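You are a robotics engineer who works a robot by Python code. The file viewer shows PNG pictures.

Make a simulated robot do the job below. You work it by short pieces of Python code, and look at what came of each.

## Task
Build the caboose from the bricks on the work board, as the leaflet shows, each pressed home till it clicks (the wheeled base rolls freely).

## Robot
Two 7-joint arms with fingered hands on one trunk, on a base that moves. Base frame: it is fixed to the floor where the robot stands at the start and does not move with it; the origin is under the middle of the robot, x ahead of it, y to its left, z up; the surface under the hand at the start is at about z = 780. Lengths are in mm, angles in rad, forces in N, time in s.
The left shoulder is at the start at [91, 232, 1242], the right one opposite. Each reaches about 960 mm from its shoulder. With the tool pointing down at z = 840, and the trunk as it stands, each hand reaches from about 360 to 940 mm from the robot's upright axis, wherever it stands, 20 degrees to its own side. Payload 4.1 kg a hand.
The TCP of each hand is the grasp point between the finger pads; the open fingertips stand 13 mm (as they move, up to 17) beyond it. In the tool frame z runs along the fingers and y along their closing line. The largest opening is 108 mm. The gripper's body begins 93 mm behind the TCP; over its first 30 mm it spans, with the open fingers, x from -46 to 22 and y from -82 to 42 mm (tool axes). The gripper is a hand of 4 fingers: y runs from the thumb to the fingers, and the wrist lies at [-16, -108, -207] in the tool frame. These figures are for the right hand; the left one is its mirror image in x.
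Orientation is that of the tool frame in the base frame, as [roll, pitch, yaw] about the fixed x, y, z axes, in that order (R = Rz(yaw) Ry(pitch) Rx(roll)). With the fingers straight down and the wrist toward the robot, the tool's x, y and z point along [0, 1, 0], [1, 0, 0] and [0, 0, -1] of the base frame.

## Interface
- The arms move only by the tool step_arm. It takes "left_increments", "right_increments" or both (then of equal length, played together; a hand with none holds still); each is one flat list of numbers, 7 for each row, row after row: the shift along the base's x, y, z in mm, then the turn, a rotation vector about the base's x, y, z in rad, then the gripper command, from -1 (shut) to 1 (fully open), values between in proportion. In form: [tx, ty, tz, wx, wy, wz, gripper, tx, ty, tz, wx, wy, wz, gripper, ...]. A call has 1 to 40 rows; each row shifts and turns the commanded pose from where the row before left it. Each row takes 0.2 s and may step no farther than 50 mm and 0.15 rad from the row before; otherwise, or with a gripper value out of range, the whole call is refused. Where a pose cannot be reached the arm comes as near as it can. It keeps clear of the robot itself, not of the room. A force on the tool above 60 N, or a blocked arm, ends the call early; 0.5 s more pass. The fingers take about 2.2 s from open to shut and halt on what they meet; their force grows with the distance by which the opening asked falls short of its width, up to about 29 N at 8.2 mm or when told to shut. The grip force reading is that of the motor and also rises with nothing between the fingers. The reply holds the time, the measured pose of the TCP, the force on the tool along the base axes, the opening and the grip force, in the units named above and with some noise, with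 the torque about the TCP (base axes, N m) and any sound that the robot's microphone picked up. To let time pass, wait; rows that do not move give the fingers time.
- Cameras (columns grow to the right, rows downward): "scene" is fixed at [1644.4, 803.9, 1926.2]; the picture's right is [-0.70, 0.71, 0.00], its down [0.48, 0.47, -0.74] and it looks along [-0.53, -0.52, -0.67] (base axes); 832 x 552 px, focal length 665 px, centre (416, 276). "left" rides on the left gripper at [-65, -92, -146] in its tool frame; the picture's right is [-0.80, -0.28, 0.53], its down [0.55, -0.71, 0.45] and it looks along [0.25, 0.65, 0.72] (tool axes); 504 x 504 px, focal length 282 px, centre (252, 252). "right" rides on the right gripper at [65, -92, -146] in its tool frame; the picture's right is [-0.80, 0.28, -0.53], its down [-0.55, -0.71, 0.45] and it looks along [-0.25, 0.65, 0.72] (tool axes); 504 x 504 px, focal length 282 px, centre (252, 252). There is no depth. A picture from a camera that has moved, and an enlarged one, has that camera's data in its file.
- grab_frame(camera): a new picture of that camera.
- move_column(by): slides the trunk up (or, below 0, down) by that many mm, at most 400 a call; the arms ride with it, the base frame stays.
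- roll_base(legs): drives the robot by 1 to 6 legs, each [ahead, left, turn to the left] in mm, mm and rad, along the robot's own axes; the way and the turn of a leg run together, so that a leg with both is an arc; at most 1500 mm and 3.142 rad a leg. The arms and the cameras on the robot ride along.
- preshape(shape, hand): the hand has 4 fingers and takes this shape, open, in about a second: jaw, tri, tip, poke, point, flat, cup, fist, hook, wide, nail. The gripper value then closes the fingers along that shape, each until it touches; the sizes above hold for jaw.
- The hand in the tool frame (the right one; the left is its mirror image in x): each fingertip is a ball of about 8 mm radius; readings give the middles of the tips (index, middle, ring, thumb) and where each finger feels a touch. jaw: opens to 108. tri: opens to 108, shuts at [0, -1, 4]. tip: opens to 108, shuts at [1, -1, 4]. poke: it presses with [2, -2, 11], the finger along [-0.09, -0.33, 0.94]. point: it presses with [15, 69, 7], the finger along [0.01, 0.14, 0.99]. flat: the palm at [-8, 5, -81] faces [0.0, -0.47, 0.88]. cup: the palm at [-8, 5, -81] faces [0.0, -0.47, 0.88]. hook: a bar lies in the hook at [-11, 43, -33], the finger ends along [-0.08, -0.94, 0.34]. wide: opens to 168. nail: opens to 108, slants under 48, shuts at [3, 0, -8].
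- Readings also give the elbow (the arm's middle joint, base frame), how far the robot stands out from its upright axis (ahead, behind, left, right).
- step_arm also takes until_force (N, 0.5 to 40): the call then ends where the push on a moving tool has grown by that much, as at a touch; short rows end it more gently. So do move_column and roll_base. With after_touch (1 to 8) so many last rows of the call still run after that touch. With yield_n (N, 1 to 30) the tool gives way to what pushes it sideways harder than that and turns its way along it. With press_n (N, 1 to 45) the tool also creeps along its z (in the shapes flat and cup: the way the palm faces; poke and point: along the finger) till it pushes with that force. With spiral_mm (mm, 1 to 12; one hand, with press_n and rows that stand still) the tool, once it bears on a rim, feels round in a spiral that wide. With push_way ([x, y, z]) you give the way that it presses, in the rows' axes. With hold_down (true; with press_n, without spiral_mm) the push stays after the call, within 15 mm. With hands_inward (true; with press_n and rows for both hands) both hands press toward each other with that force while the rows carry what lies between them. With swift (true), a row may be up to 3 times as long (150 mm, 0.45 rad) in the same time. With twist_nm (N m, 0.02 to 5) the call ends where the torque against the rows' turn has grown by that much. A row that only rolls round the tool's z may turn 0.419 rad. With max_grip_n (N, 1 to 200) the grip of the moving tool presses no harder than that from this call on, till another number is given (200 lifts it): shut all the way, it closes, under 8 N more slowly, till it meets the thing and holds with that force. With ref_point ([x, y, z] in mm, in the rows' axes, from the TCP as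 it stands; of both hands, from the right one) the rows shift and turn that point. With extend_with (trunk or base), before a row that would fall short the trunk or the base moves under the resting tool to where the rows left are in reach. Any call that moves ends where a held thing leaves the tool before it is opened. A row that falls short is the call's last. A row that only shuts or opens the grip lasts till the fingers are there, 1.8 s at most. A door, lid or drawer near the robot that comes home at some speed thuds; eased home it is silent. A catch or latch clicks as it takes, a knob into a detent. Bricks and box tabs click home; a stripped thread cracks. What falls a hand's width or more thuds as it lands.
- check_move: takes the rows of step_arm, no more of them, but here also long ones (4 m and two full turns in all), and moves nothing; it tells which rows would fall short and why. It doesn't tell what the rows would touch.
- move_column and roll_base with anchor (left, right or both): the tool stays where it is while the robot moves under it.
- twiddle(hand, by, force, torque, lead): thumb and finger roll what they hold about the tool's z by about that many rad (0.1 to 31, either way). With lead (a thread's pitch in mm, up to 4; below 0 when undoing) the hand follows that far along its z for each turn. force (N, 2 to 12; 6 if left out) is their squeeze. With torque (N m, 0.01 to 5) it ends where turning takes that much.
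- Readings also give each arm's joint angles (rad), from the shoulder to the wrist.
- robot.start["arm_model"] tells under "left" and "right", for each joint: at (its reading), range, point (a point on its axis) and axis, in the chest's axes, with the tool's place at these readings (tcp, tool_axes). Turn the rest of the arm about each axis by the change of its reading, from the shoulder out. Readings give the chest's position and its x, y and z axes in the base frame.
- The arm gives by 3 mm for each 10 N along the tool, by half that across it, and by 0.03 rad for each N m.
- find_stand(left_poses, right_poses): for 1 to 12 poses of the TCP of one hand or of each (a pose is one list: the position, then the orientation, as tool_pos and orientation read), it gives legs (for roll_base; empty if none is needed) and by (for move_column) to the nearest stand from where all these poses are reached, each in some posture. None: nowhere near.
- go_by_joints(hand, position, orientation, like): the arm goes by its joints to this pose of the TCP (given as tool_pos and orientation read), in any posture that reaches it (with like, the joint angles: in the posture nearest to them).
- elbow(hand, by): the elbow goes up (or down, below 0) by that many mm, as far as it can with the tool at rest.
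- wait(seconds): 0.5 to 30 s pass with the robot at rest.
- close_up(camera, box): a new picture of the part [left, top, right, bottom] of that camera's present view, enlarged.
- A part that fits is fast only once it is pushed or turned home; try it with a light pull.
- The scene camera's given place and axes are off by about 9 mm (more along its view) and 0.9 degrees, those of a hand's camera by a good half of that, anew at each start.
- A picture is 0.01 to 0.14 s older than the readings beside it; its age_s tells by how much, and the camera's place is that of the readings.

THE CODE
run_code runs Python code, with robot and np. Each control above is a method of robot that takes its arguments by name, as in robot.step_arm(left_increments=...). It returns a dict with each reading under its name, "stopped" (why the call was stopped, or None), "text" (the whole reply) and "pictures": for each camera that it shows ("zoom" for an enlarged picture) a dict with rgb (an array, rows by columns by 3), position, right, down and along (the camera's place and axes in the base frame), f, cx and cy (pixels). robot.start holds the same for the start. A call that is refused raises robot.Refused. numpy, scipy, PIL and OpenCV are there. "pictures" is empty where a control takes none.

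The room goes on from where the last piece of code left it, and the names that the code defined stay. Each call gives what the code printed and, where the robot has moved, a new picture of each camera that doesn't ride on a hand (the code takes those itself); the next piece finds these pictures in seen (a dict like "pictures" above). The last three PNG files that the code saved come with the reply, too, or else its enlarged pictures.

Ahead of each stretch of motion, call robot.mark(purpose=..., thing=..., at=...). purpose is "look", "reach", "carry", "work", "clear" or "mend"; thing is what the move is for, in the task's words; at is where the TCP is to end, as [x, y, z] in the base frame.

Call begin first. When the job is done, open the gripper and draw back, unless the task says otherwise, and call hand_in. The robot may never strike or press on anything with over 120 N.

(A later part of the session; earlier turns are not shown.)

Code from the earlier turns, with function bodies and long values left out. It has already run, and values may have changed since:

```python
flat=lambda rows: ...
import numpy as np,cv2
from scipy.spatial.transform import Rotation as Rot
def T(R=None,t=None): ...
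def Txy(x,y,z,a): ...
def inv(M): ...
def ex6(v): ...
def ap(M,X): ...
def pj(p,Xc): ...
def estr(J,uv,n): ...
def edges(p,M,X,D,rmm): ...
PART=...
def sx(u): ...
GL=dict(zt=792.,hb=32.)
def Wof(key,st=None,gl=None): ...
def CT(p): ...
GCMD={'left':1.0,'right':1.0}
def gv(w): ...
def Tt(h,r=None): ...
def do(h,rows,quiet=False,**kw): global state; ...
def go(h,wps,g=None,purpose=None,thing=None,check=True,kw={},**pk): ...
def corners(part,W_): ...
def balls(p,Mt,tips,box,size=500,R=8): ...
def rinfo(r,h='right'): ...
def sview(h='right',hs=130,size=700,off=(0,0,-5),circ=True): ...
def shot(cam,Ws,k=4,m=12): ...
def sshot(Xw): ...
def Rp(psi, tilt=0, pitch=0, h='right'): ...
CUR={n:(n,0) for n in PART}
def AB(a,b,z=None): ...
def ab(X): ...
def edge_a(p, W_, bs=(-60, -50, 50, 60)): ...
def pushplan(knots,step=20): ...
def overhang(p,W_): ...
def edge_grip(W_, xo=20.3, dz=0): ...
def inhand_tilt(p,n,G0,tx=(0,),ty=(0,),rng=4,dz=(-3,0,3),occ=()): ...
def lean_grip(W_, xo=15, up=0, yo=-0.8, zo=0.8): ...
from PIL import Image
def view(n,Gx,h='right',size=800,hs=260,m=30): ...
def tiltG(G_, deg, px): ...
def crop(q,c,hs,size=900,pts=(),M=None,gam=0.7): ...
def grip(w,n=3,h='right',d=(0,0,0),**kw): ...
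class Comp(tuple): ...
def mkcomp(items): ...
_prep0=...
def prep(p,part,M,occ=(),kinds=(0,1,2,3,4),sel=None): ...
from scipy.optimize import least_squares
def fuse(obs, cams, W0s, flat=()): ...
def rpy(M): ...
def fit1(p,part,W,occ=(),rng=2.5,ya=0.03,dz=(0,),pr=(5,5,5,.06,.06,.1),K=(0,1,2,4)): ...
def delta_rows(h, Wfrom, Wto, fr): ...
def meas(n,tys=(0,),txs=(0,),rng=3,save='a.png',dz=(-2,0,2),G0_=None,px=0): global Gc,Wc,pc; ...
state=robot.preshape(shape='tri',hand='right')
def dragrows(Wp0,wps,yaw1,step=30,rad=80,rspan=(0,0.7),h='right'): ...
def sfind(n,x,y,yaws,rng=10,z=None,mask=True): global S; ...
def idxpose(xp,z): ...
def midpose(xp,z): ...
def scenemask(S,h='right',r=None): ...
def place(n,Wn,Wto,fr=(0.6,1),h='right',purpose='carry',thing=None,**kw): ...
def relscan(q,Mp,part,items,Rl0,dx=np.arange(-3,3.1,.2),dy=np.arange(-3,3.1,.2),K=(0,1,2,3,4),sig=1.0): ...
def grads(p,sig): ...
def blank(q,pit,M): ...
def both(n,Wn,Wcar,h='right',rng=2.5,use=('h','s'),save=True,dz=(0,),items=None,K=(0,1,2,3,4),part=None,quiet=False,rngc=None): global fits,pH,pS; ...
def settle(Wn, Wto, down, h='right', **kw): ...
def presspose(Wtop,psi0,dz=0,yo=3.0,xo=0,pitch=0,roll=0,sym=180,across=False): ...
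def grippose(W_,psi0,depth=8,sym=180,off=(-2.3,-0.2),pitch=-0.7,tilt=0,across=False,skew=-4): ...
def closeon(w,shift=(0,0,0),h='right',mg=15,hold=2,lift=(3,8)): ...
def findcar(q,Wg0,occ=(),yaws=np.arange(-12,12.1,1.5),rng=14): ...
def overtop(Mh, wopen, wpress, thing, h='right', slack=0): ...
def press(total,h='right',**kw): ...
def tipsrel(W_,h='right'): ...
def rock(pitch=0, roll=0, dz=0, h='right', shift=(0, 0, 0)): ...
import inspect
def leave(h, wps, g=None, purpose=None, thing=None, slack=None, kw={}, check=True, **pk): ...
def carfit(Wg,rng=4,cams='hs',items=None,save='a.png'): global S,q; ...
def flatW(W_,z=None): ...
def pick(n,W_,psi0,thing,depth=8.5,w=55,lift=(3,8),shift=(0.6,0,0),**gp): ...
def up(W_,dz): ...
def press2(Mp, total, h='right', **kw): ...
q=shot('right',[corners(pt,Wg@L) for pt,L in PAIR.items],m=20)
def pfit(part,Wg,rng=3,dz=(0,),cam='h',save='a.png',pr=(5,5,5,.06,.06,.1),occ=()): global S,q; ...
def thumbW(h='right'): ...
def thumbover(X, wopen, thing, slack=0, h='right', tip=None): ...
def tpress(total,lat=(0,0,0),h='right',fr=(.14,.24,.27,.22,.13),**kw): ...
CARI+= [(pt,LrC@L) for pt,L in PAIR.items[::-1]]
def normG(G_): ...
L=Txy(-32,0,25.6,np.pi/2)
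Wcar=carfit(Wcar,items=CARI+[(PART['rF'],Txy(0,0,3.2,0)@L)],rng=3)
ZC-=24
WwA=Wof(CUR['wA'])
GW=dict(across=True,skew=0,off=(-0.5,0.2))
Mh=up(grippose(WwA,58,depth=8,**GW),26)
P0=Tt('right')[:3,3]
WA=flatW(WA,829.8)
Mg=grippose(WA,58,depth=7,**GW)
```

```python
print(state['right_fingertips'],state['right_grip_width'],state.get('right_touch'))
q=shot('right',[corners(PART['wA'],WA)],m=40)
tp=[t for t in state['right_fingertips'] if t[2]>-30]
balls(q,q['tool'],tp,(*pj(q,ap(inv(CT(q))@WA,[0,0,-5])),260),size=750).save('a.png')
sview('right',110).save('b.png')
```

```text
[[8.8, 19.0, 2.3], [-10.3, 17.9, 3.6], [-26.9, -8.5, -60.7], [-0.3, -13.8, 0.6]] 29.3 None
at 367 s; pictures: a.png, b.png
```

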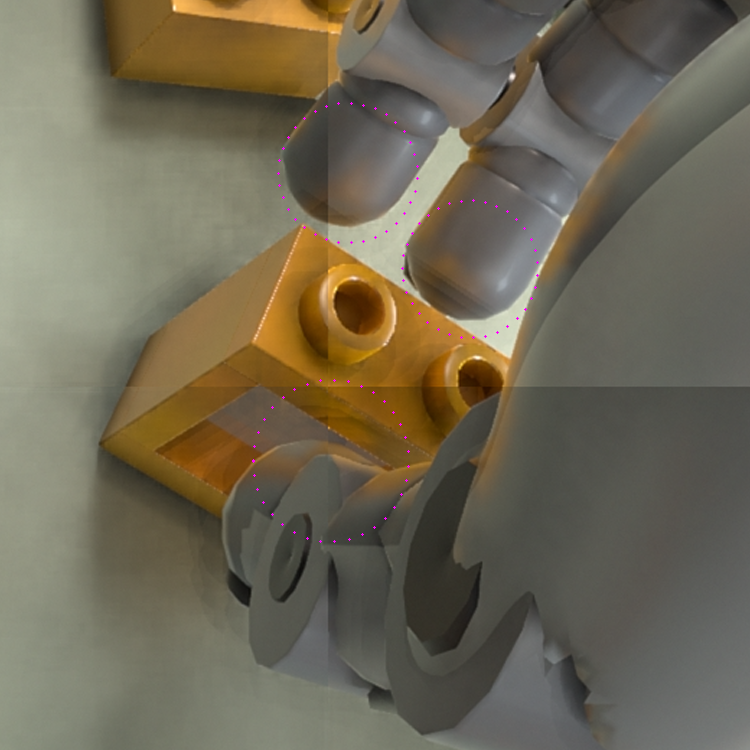

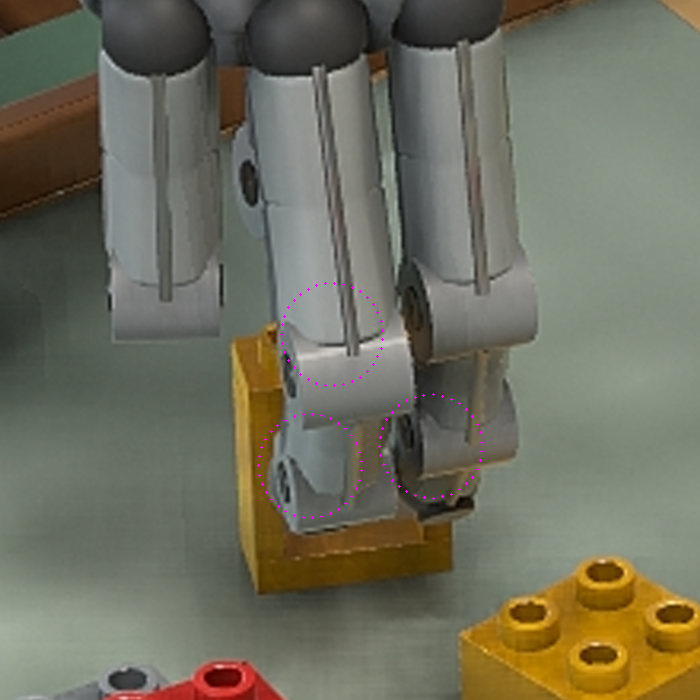

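```python
G_=inv(Tt('right'))@WA
robot.mark(purpose='carry',thing='window',at=[float(v) for v in Tt('right')[:3,3]+[0,0,11]])
r=closeon(7,shift=(-1.5,-0.5,0),mg=12)
Wn=pfit(PART['wA'],Tt('right')@G_,rng=4,dz=(-3,0,3),pr=(5,5,5,.15,.15,.15))
sview('right',110,circ=False,off=(0,0,15)).save('b.png')
```

```text
t=368.4 right pos [ 507.4 -461.5  836.8] ori [3.13, -0.001, 2.578] F [0.1, 0.2, 0.4] Tq [-0.01, 0.0, 0.0] w 11.2 gf 12.2 | stop: None []
['right_fingertips: [[8.9, 11.4, 4.1], [-8.9, 12.2, 3.8], [-27.4, -7.4, -66.2], [1.3, -10.3, 1.9]]', 'right_touch: [[10.8, 6.7, 1.2], [-10.3, 6.4, -0.7], -, [0.5, -4.6, -1.3]]']
fit 21 1.0 [ 513.6 -460.3  843.8] [  1.93   5.35 145.47] tips [[14.8, -6.9, -9.4], [-3.0, -8.4, -10.7], [6.2, 14.5, -9.0]]
at 368 s; pictures: scene, a.png, b.png
```

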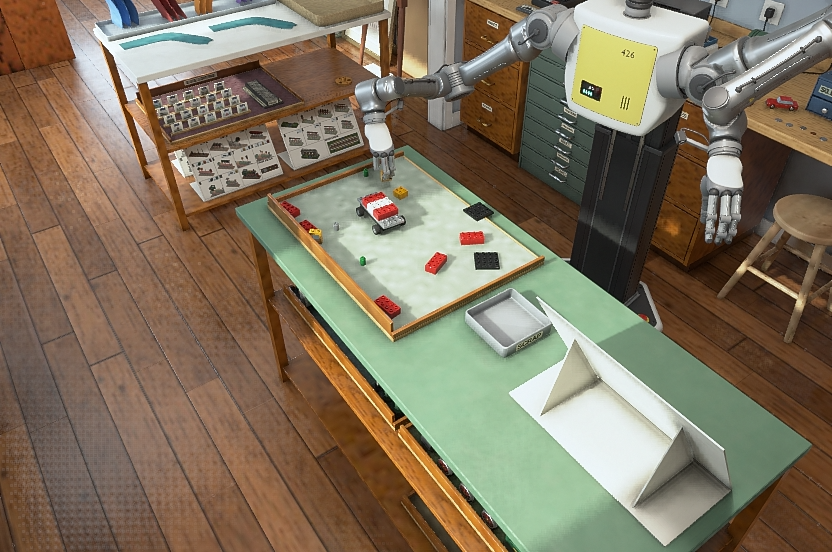

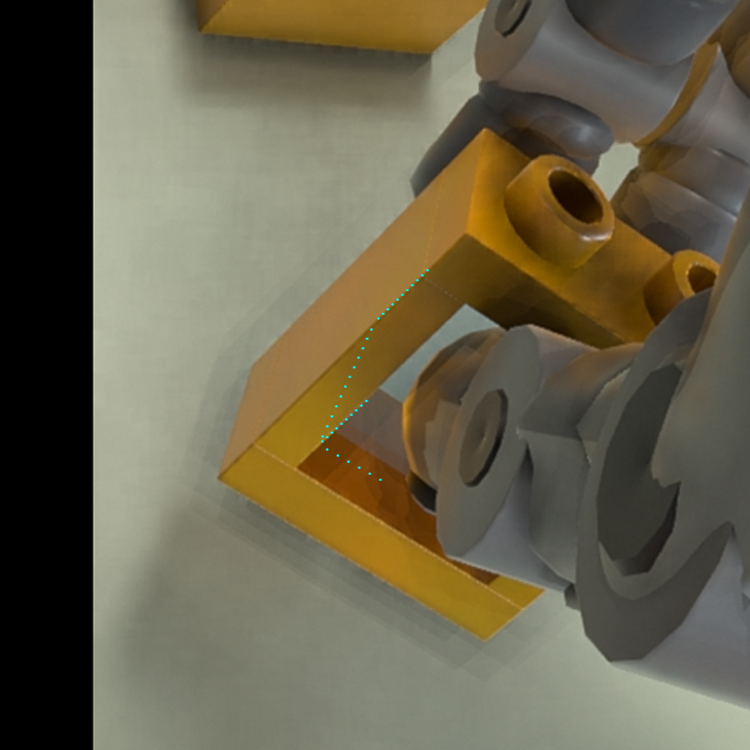

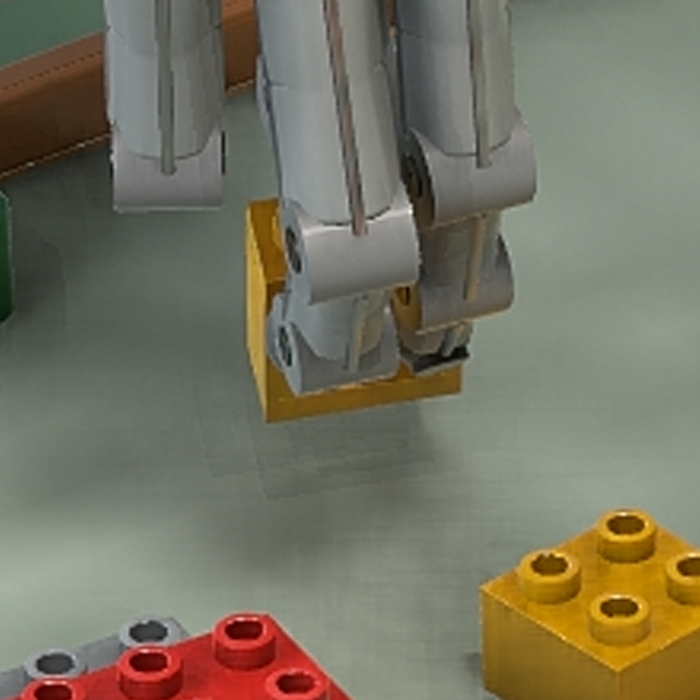

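```python
q=shot('right',[corners(PART['wA'],Tt('right')@G_)],m=40)
cc=pj(q,ap(inv(CT(q))@Tt('right')@G_,[0,0,-15]));HS=230
print(cc,q['rgb'].shape)
crop(q,cc,HS,size=920).save('a.png')
def uncrop(u,c=None,hs=None,size=920):
    c=cc if c is None else c;hs=HS if hs is None else hs
    return np.array(u,float)/(size/2/hs)+(np.array(c)-hs)
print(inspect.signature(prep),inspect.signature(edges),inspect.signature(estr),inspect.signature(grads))
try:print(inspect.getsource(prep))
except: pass
```

```text
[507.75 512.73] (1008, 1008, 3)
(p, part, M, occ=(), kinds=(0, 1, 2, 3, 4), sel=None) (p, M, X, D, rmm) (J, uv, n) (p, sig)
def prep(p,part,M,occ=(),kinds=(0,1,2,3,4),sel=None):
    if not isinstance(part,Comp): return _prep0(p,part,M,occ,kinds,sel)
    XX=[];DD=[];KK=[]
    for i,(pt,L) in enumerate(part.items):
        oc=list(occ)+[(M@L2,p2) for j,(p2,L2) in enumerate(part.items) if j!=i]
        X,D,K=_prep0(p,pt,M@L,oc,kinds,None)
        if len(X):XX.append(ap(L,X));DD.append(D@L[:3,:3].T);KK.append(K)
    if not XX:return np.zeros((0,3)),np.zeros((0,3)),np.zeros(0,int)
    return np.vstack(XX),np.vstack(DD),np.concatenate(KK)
at 368 s; pictures: a.png
```

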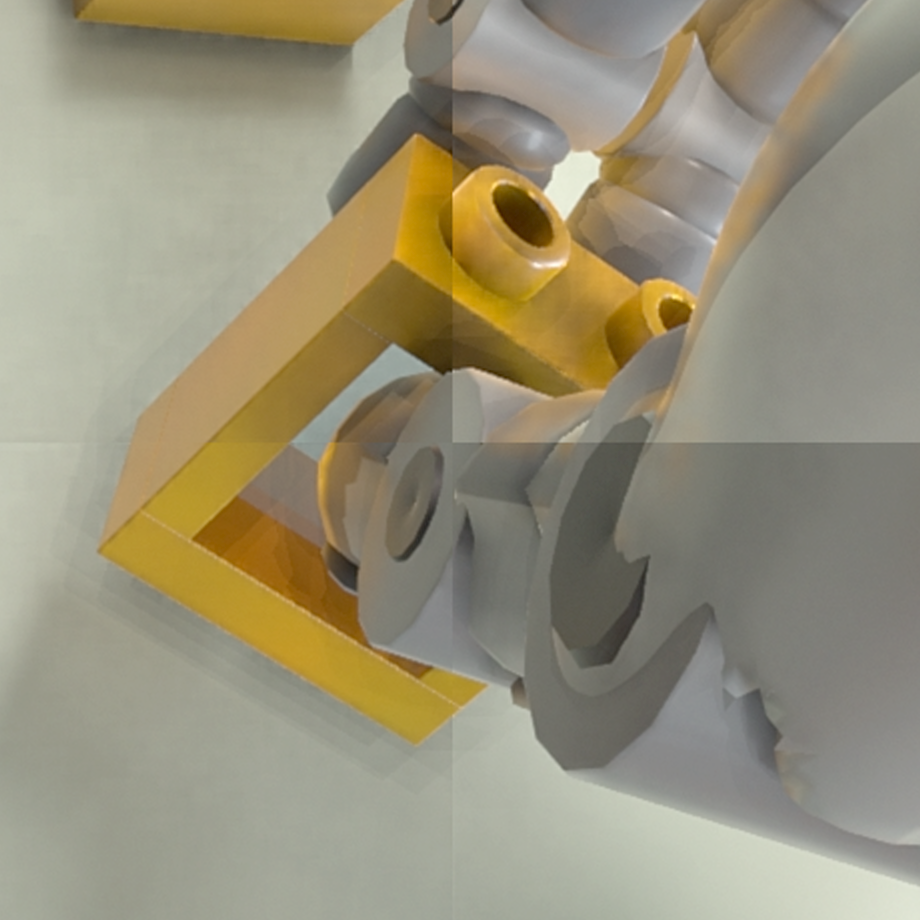

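```python
def pnp(q,pts,W0,toq=uncrop):
    X=np.array([p_[0] for p_ in pts],float);U=np.array([toq(p_[1]) for p_ in pts])
    s=least_squares(lambda x:(pj(q,ap(inv(CT(q))@W0@ex6(x),X))-U).ravel(),np.zeros(6),x_scale=[1,1,1,.01,.01,.01])
    print('res',np.round(s.fun,1));return W0@ex6(s.x)
pts=[((15.9,7.9,0),(395,257)),((15.9,-7.9,0),(415,133)),((15.9,7.9,-38.4),(98,552)),((15.9,-7.9,-38.4),(141,417)),((-15.9,7.9,-38.4),(416,746)),((8,0,4.4),(523,213))]
Wn=pnp(q,pts,Tt('right')@G_);Gw=inv(q['tool'])@Wn
print(np.round(Wn[:3,3],1),rpy(Wn),np.round(Gw[:3,3],1),tipsrel(Wn))
print('touch',np.round(ap(inv(Gw),np.array([t for t in state['right_touch'] if t is not None])),1))
for u in ((392,344),(191,541),(418,679)):
    uv=uncrop(u);Mi=inv(inv(CT(q))@Wn);o=Mi[:3,3];d=Mi[:3,:3]@np.array([(uv[0]-q['cx'])/q['f'],(uv[1]-q['cy'])/q['f'],1]);print(np.round(o+d*(7.9-o[1])/d[1],1))
```

```text
res [-0.4 -0.2  0.3  0.2  0.3 -0.  -0.5 -0.1  0.1 -0.   0.2  0.1]
[ 509.7 -456.2  844.6] [ 22.81  -2.13 146.59] [-1.5  3.7 -6.2] [[7.7, -9.8, -9.0], [-10.0, -10.5, -7.7], [-0.2, 10.9, -15.3]]
touch [[12.1 -5.6 -6.1]
 [-8.9 -4.7 -3.6]
 [ 1.7  5.7 -7.8]]
[11.1  7.9 -6.4]
[ 11.1   7.9 -32.5]
[-11.3   7.9 -32.3]
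at 368 s; pictures: none, as the robot has not moved
```

```python
if '_prep00' not in globals(): _prep00=_prep0
def orange(p):
    if 'omask' not in p:
        a=p['rgb'].astype(float);o=((a[...,0]>1.6*a[...,2]+8)&(a[...,1]>1.2*a[...,2])&(a[...,1]>0.42*a[...,0])&(a[...,0]>1.1*a[...,1])).astype(np.uint8)
        k=5 if p['cam']!='scene' else 3
        o=cv2.morphologyEx(o,cv2.MORPH_OPEN,np.ones((k,k),np.uint8));p['omask']=cv2.dilate(o,np.ones((k+4,k+4),np.uint8))
    return p['omask']
def _prep0(p,part,M,occ=(),kinds=(0,1,2,3,4),sel=None):
    if part[2]!=38.4:return _prep00(p,part,M,occ,kinds,sel)
    om=orange(p);m=(om==0).astype(np.uint8)
    if p.get('gmask') is not None:m=np.maximum(m,p['gmask'])
    p2=dict(p);p2['mask']=m
    X,D,K=_prep00(p2,part,M,occ,kinds,sel)
    c=inv(M)[:3,3];y=7.9*np.sign(c[1]);P_=[];Q_=[]
    for z in(-6.4,-32.3):
        for x in np.arange(-10,10.1,1.25):P_.append([x,y,z]);Q_.append([1,0,0])
    for x in(-11.2,11.2):
        for z in np.arange(-31,-7.5,1.25):P_.append([x,y,z]);Q_.append([0,0,1])
    P_=np.array(P_);Q_=np.array(Q_,float);uv=np.round(pj(p,ap(M,P_))-.5).astype(int);H_,W_=m.shape
    ok=(uv[:,0]>6)&(uv[:,1]>6)&(uv[:,0]<W_-6)&(uv[:,1]<H_-6);ok[ok]=m[uv[ok,1],uv[ok,0]]==0
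    for M2,p2_ in occ:
        A=inv(M2);o=A[:3,3];e=ap(A@M,P_);d=e-o;lo=np.array([-p2_[0]*8,-p2_[1]*8,-p2_[2]]);hi=np.array([p2_[0]*8,p2_[1]*8,4.4])
        t1=(lo-o)/d;t2=(hi-o)/d;tn=np.minimum(t1,t2).max(1);tf=np.maximum(t1,t2).min(1);ok&=~((tn<tf)&(tn<1))
    if not len(X):return P_[ok],Q_[ok],np.zeros(ok.sum(),int)
    return np.vstack([X,P_[ok]]),np.vstack([D,Q_[ok]]),np.r_[K,np.zeros(ok.sum(),int)]
Wn=pfit(PART['wA'],Wn,rng=1.5,pr=(5,5,5,.15,.15,.15));Gw=inv(q['tool'])@Wn
W2=pfit(PART['wA'],Wn,rng=4,pr=(5,5,5,.15,.15,.15),cam='s',save='b.png')
```

```text
fit 204 0.93 [ 508.5 -456.9  846.4] [ 21.28  -1.82 146.47] tips [[7.1, -11.4, -10.4], [-10.6, -12.2, -9.2], [-0.9, 9.5, -16.2]]
fit 130 0.56 [ 508.9 -457.5  846.6] [ 22.74  -2.04 146.87] tips [[7.6, -12.0, -10.2], [-10.1, -12.6, -9.0], [-0.2, 8.8, -16.5]]
at 368 s; pictures: a.png, b.png
```

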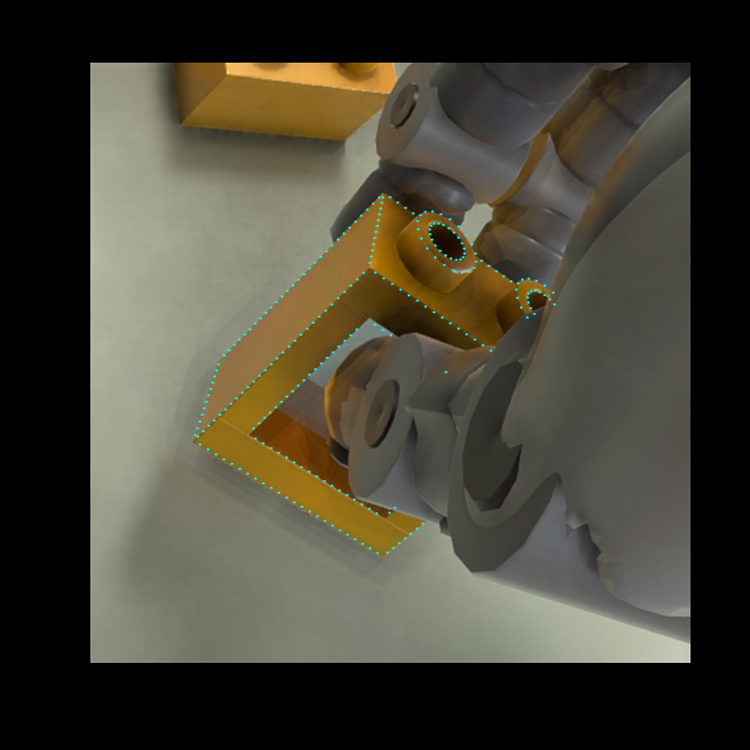

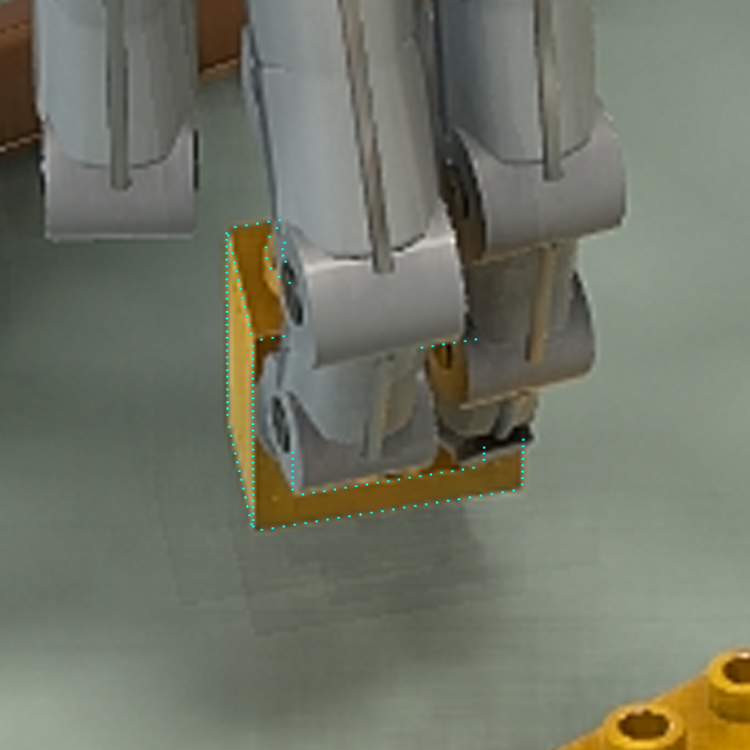

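```python
Gw=inv(q['tool'])@Wn@T(Rot.from_rotvec([np.radians(0.7),0,0]).as_matrix())
S=sshot(Wcar[:3,3]+[0,0,20]);scenemask(S)
f=fit1(S,mkcomp(CARI),Wcar,rng=5,pr=(4,4,1,.01,.01,.06));W2=CT(S)@f['M'];print(f['n'],round(f['inl'],2),np.round(W2[:3,3],1),rpy(W2));Wcar=flatW(W2,823.8)
L=Txy(0,-24,64,np.pi)
Wh=Wcar@Txy(0,0,14,0)@L;M1=Wh@inv(Gw);P0=Tt('right')[:3,3];print(M1[:3,3],rpy(M1))
r=go('right',[[P0[0]+12,P0[1]+12,898],[M1[0,3]-8,M1[1,3]-10,904],M1],None,'carry','window',rad=25,rspan=(0.1,0.9))
Wn,Wcar,Rl,Cs=both('wA',Tt('right')@Gw,Wcar,rngc=4,rng=4,dz=(-2,0,2))
```

```text
2207 0.6 [ 635.3 -350.5  822.6] [  -0.05   -0.07 -104.78]
[ 612.98 -343.96  893.5 ] [157.38   2.09  75.68]
t=372.6 right pos [ 612.6 -342.4  894.5] ori [2.746, 0.04, 1.323] F [0.0, -0.3, -0.3] Tq [0.01, -0.02, -0.01] w 11.1 gf 12.3 | stop: None []
   err [-0.38  1.56  1.  ] [-3.61  0.11  2.09] rows 15
h part n 241 inl 0.81 d [0.3 1.6 1.2] [-0.6 -0.5 -0.3]
h car  n 1493 inl 0.82 d [-0.4 -1.  -0.3] [-0.1 -0.1 -0.1]
s part n 205 inl 0.63 d [-3.1  3.  -1.4] [ 0.  -0.3  0.7]
s car  n 2143 inl 0.59 d [ 1.  -0.5 -2. ] [-0.1 -0.1  0. ]
part in car [ -1.56 -26.24  81.21] +- [0.29 0.27 0.22] rpy [  -0.45   -0.37 -179.79] cost 2.6 car [ 635.1 -349.9  823.7] -104.81
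at 373 s; pictures: scene, a.png
```

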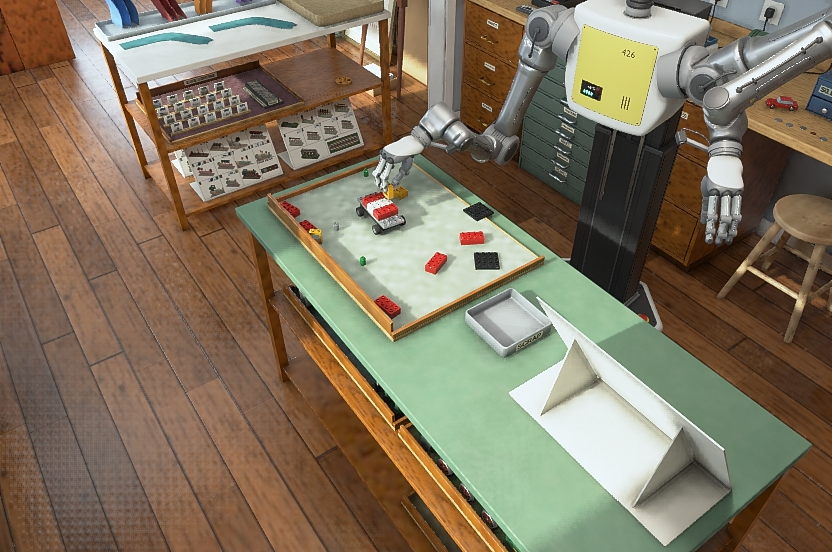

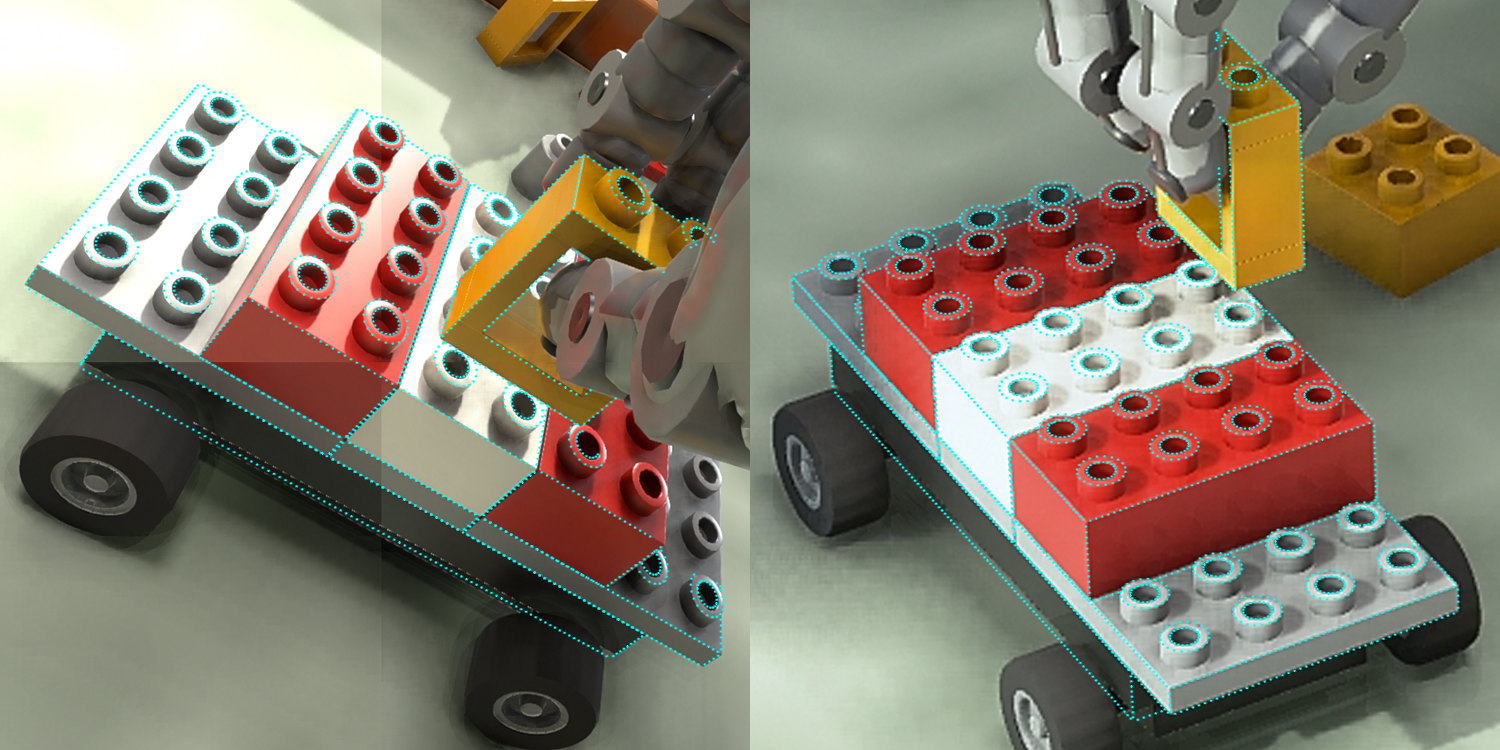

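```python
Wn=place('wA',Wn,Wcar@Txy(0,0,4.4+2,0)@L,fr=(0.5,0.85,1))
Wn,Wcar,Rl,Cs=both('wA',Wn,Wcar,rng=3.5,dz=(-2,0,2));print('foot',np.round(ap(Rl,[0,0,-38.4]),2))
```

```text
t=373.8 right pos [ 615.2 -342.9  884.1] ori [2.752, 0.046, 1.317] F [0.8, 0.1, -0.1] Tq [-0.05, 0.0, 0.06] w 11.1 gf 12.3 | stop: None []
['right_fingertips: [[8.9, 11.4, 4.1], [-8.9, 12.2, 3.8], [-28.0, -3.6, -71.1], [1.3, -10.3, 1.9]]', 'right_touch: [[11.0, 7.6, 1.3], [-9.8, 6.8, 1.2], -, [0.7, -5.4, -1.1]]']
h part n 240 inl 0.79 d [-1.6 -2.  -2.3] [-0.1  0.1 -0.6]
h car  n 1331 inl 0.82 d [-0.3  0.6 -0.1] [-0.1 -0.1  0. ]
s part n 216 inl 0.69 d [-3.7  0.1 -3.5] [0.6 0.6 0.7]
s car  n 2003 inl 0.59 d [ 1.7 -0.2 -2. ] [-0.1 -0.1  0.1]
part in car [ -0.35 -23.28  69.64] +- [0.27 0.26 0.22] rpy [ -0.03   0.12 179.73] cost 2.3 car [ 636.  -349.7  823.7] -104.78
foot [ -0.27 -23.26  31.24]
at 374 s; pictures: scene, a.png
```

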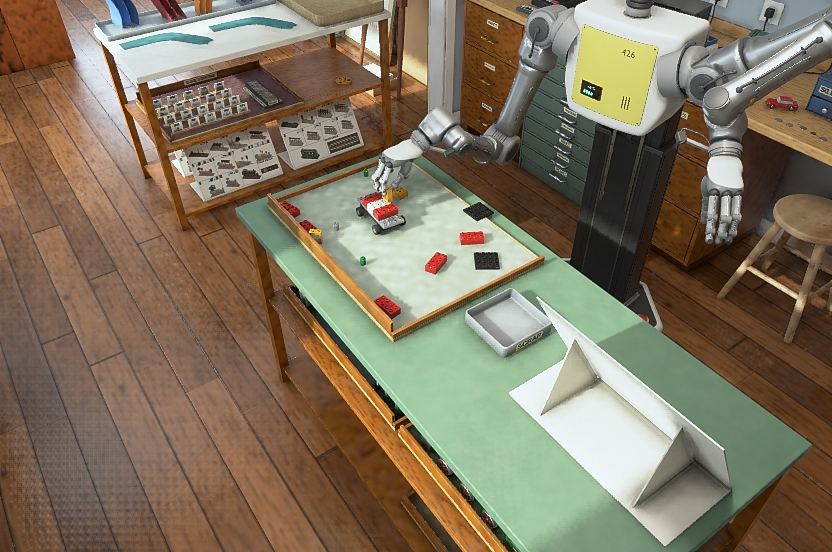

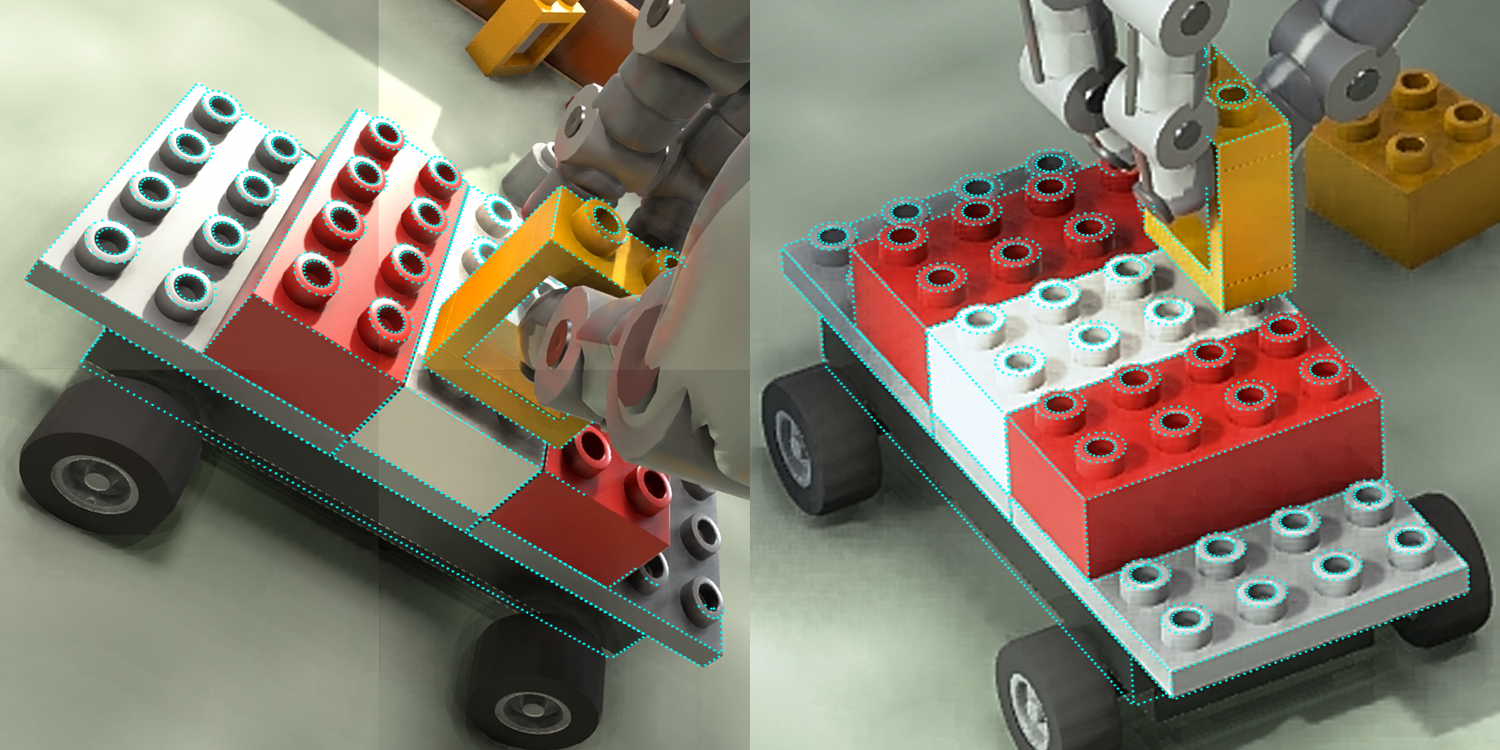

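```python
Wn=settle(Wn,Wcar@Txy(0,-0.1,0,0)@L,-0.5)
Wn,Wcar,Rl,Cs=both('wA',Wn,Wcar,rng=3,dz=(-1.5,0,1.5));print('foot',np.round(ap(Rl,[0,0,-38.4]),2))
```

```text
t=375.1 right pos [ 613.1 -343.7  879.8] ori [2.76, 0.045, 1.325] F [-0.4, -0.1, 3.3] Tq [0.05, 0.02, -0.01] w 11.7 gf 11.5 | stop: None []
['right_fingertips: [[8.9, 11.4, 4.1], [-8.9, 12.2, 3.8], [-28.0, -3.6, -71.1], [1.4, -8.5, 1.7]]', 'right_touch: [[11.9, 6.8, 0.7], [-10.8, 6.6, 1.3], -, [1.9, -4.8, 0.4]]']
h part n 240 inl 0.87 d [ 0.3 -1.5  1. ] [-0.4  0.1 -0.5]
h car  n 1296 inl 0.84 d [ 0.3 -0.1  0. ] [-0.  -0.1  0.1]
s part n 178 inl 0.53 d [-4.5  1.5 -2.6] [0.4 0.7 0.7]
s car  n 1997 inl 0.6 d [ 2.1 -1.  -2. ] [ 0.  -0.1  0. ]
part in car [  0.19 -24.05  66.97] +- [0.26 0.25 0.22] rpy [   0.18    0.04 -179.92] cost 1.6 car [ 636.  -349.9  823.7] -104.74
foot [  0.22 -24.17  28.57]
at 375 s; pictures: scene, a.png
```

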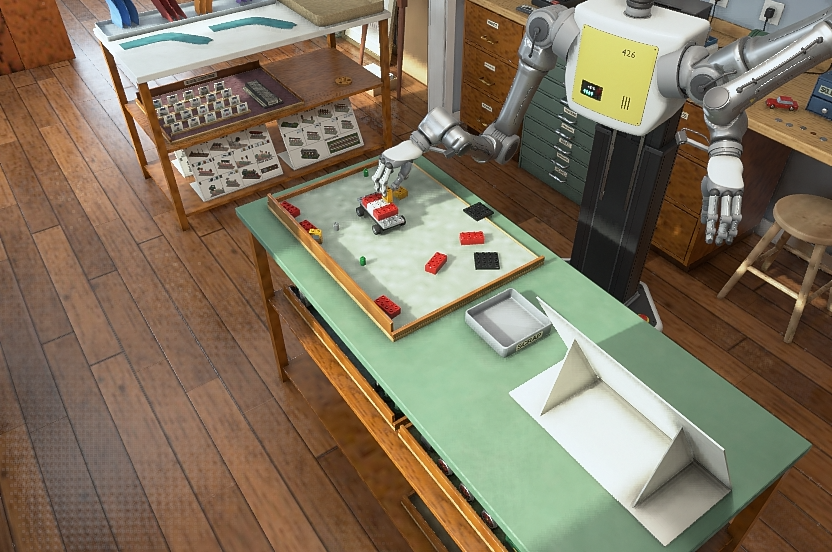

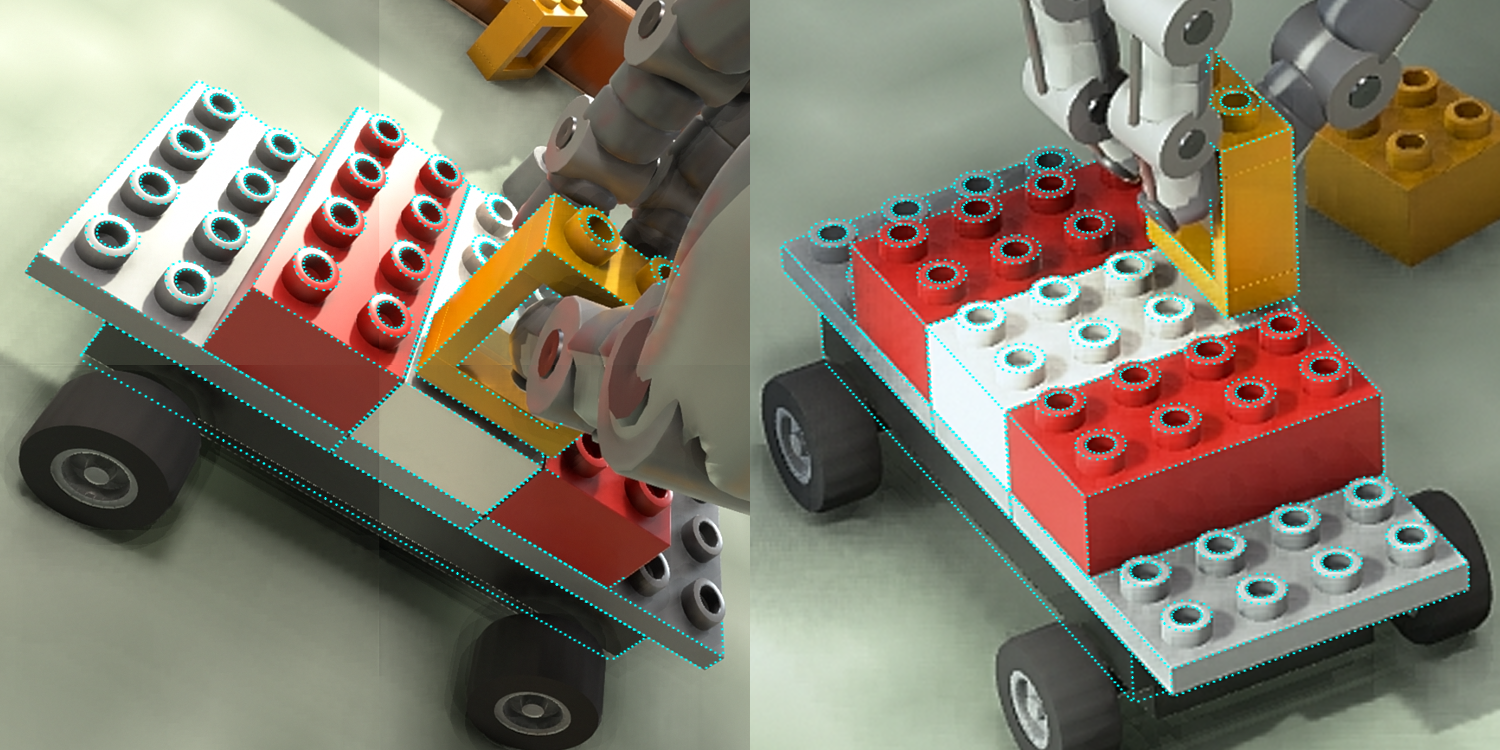

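```python
robot.mark(purpose='work',thing='window',at=[float(v) for v in Tt('right')[:3,3]-[0,0,3]])
g=GCMD['right'];r=do('right',[[0,0,-2,0,0,0,g]]*3+[[0,0,-1,0,0,0,g]]);rinfo(r)
Wn,Wcar,Rl,Cs=both('wA',up(Wn,-2),Wcar,rng=3,dz=(-1.5,0,1.5));print('foot',np.round(ap(Rl,[0,0,-38.4]),2),tipsrel(Wn))
```

```text
t=376.4 right pos [ 613.  -343.6  876.2] ori [2.757, 0.043, 1.325] F [-0.4, -0.6, 9.1] Tq [-0.01, 0.04, 0.01] w 12.0 gf 12.0 | stop: None ['heard: click']
['right_fingertips: [[8.9, 11.4, 4.1], [-8.9, 12.2, 3.8], [-28.0, -3.6, -71.1], [0.4, -9.4, 1.5]]', 'right_touch: [[11.2, 6.5, 0.8], [-11.3, 6.4, 0.9], -, [1.5, -3.2, 3.6]]']
h part n 201 inl 0.86 d [-0.3 -1.  -1.5] [-0.9  0.3 -0.5]
h car  n 1227 inl 0.85 d [ 0.  -0.   0.2] [-0.  -0.1 -0.1]
s part n 157 inl 0.62 d [-1.4  0.9 -2.6] [ 0.1 -0.1  0.5]
s car  n 1947 inl 0.58 d [ 1.8 -1.1 -2. ] [-0.  -0.1  0. ]
part in car [  0.15 -23.98  64.08] +- [0.25 0.24 0.23] rpy [   0.01   -0.   -179.69] cost 1.9 car [ 636.  -349.7  823.7] -104.82
foot [  0.15 -23.99  25.68] [[9.1, -12.2, -11.5], [-8.6, -12.9, -10.1], [0.3, 8.0, -16.5]]
at 376 s; pictures: scene, a.png
```

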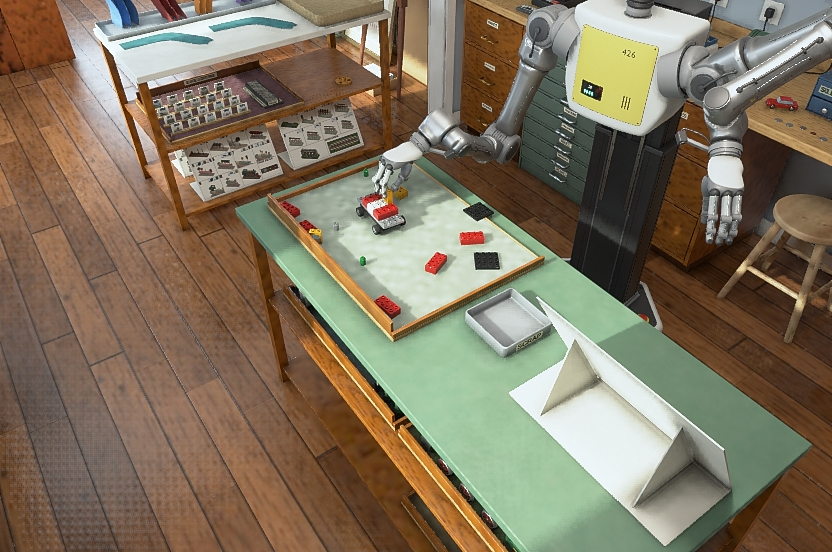

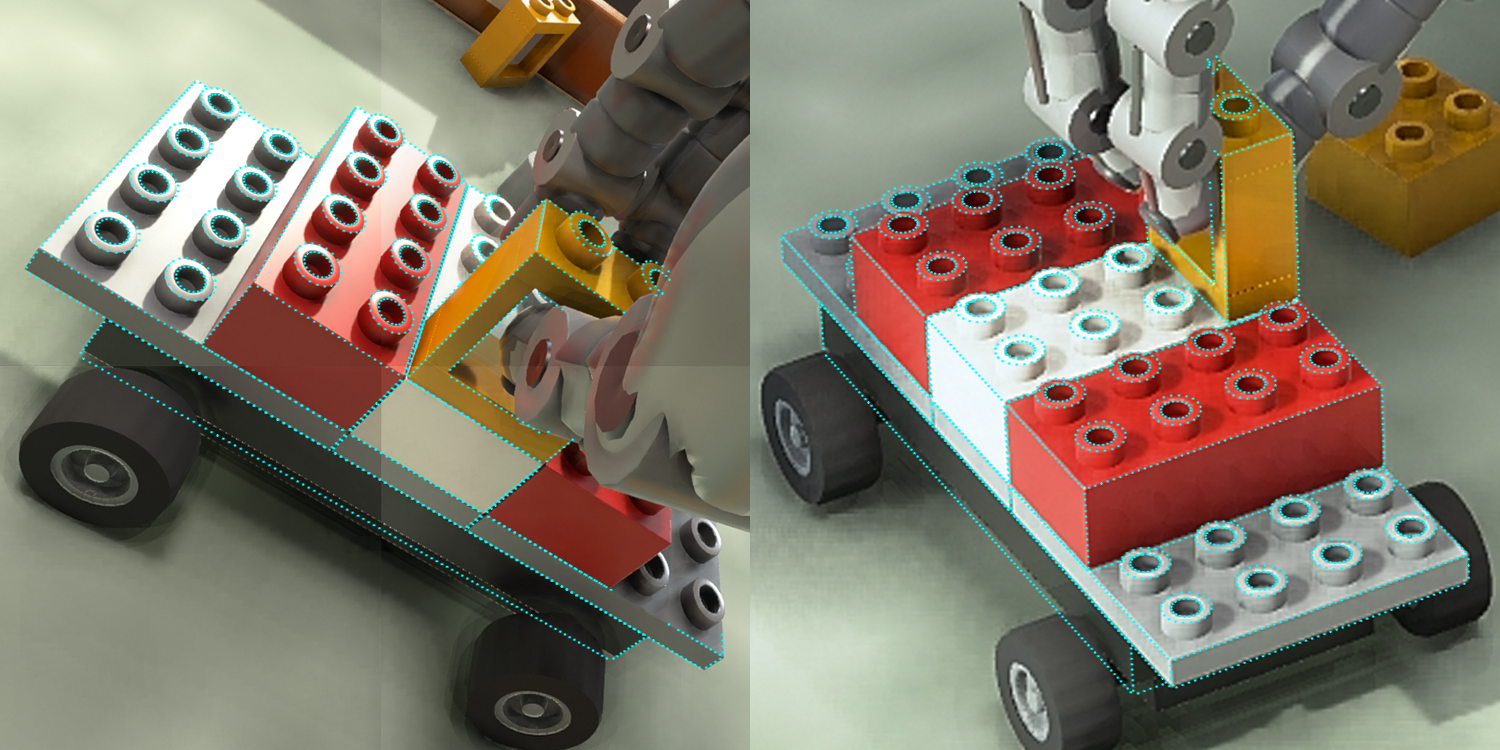

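```python
CARI.append((PART['wA'],L));ZC=Tt('right')[2,3]-0.5*9
WwB=Wof(CUR['wB'])
W1=pfit(PART['wB'],WwB,rng=5,pr=(3,3,.3,.003,.003,.1))
W2=pfit(PART['wB'],WwB,rng=5,pr=(3,3,.3,.003,.003,.1),cam='s',save='b.png')
print(ab(W1[:3,3]),ab(W2[:3,3]))
def reach(M,h='right'):
    M0=Tt(h);d=M[:3,3]-M0[:3,3];rv=Rot.from_matrix(M[:3,:3]@M0[:3,:3].T).as_rotvec()
    return robot.check_move(**{h+'_increments':flat([[0,0,50,0,0,0,0],list(d*[1,1,0])+list(rv)+[0],[0,0,d[2]-50,0,0,0,0]])})['text'].split('\n')[0]
for psi,tl in((64.5,0),(60,15),(55,25),(55,35),(50,45)):
    print(psi,tl,reach(T(Rp(psi,tl,-5),[825,-397,830])))
```

```text
fit 287 0.73 [ 828.3 -401.9  829.8] [ -0.01   0.06 129.68] tips [[177.8, 114.1, 46.7], [166.8, 128.1, 48.1], [189.0, 133.1, 41.7]]
fit 296 0.65 [ 827.8 -400.9  829.8] [  0.03  -0.04 129.96] tips [[177.4, 113.6, 46.3], [166.4, 127.6, 47.6], [188.6, 132.5, 41.3]]
[444.27 224.82] [443.62 225.74]
64.5 0 right hand would fall short: row 2, 3 (row 2: the arm is stretched; short by 17.0 mm and 0.105 rad; no clear posture reaches the last pose from here; it does with the base 100.0 mm ahead and 0.0 to the left and the trunk moved by -150.0; with extend_with the robot looks for a place from which the rows are in reach)
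60 15 every row is in reach
55 25 every row is in reach
55 35 every row is in reach
50 45 every row is in reach
at 376 s; pictures: scene, a.png, b.png
```

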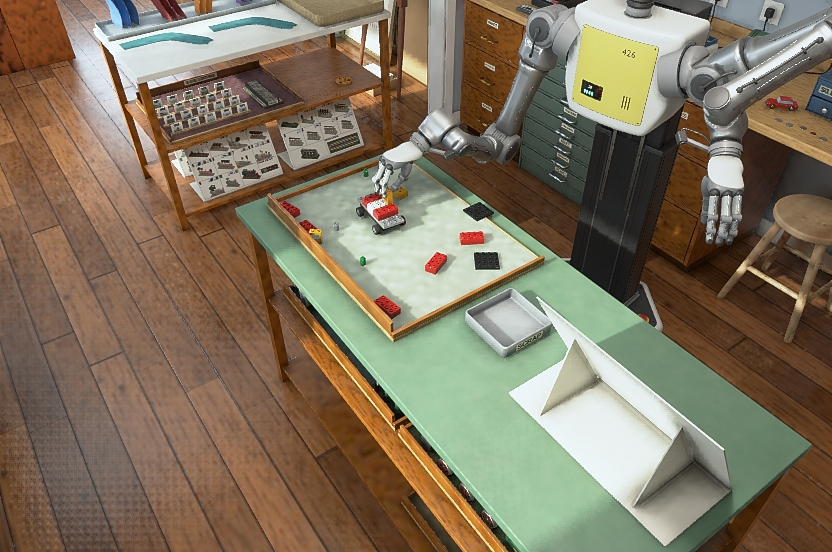

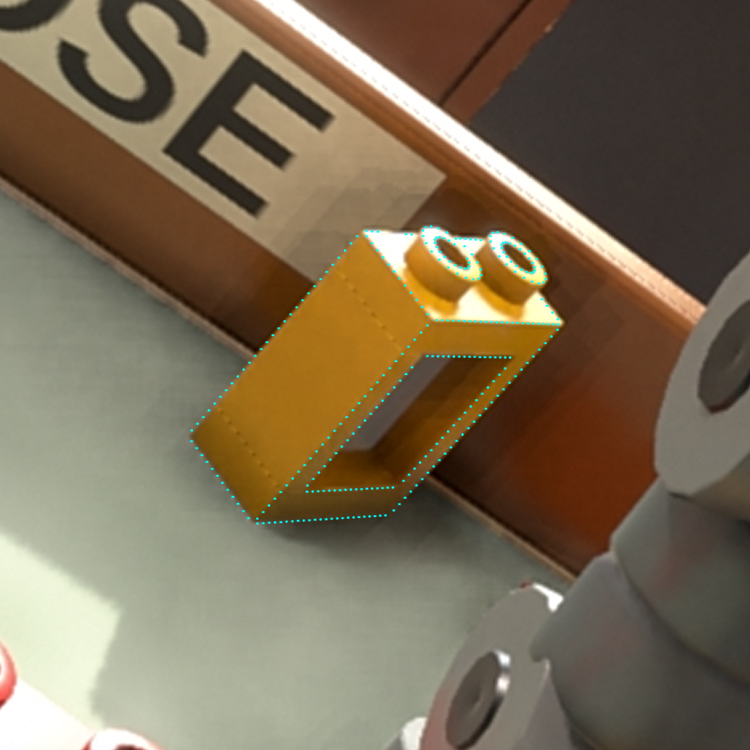

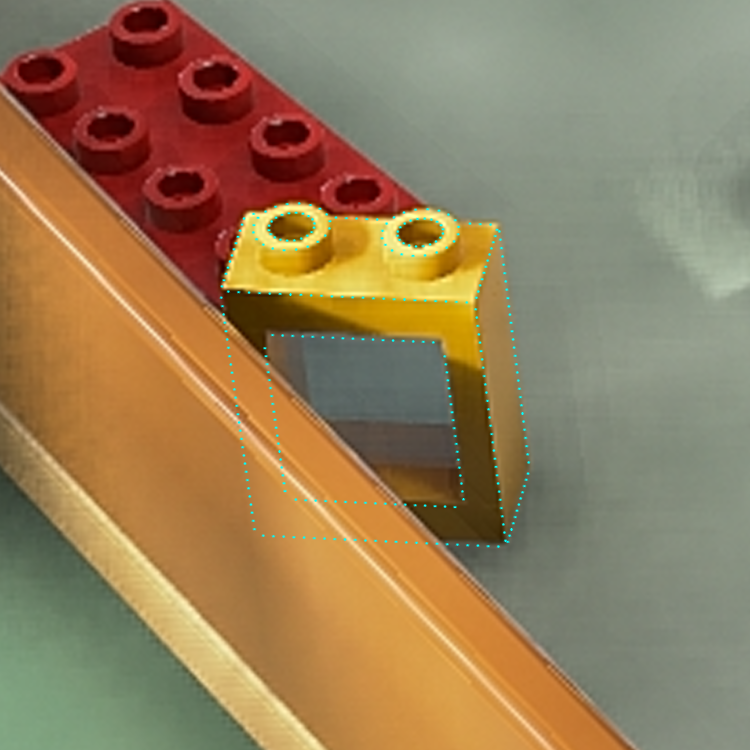

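```python
def lines(p_,segs,c,hs,size=900):
    im=np.array(crop(p_,c,hs,size=size,gam=0.9));k=size/2/hs
    for A,B,col in segs:
        for t_ in np.linspace(0,1,40):
            u=(pj(p_,ap(inv(CT(p_)),np.array(A)+(np.array(B)-np.array(A))*t_))-(np.array(c)-hs))*k;cv2.circle(im,(int(u[0]),int(u[1])),1,col,-1)
    return Image.fromarray(im)
zt=GL['zt']
segs=[(AB(a_,160,z_),AB(a_,290,z_),col) for a_,z_,col in((465,zt,(0,255,255)),(470,zt,(255,0,255)),(465,zt+48,(0,255,0)),(470,zt+48,(255,0,0)),(475,zt+48,(0,0,255)))]
q=shot('right',[corners(PART['wB'],WwB)],m=30)
lines(q,segs,pj(q,ap(inv(CT(q))@WwB,[0,0,-15])),130).save('a.png')
lines(S,segs,pj(S,ap(inv(CT(S))@WwB,[0,0,-15])),130).save('b.png')
```

```text
at 376 s; pictures: a.png, b.png
```

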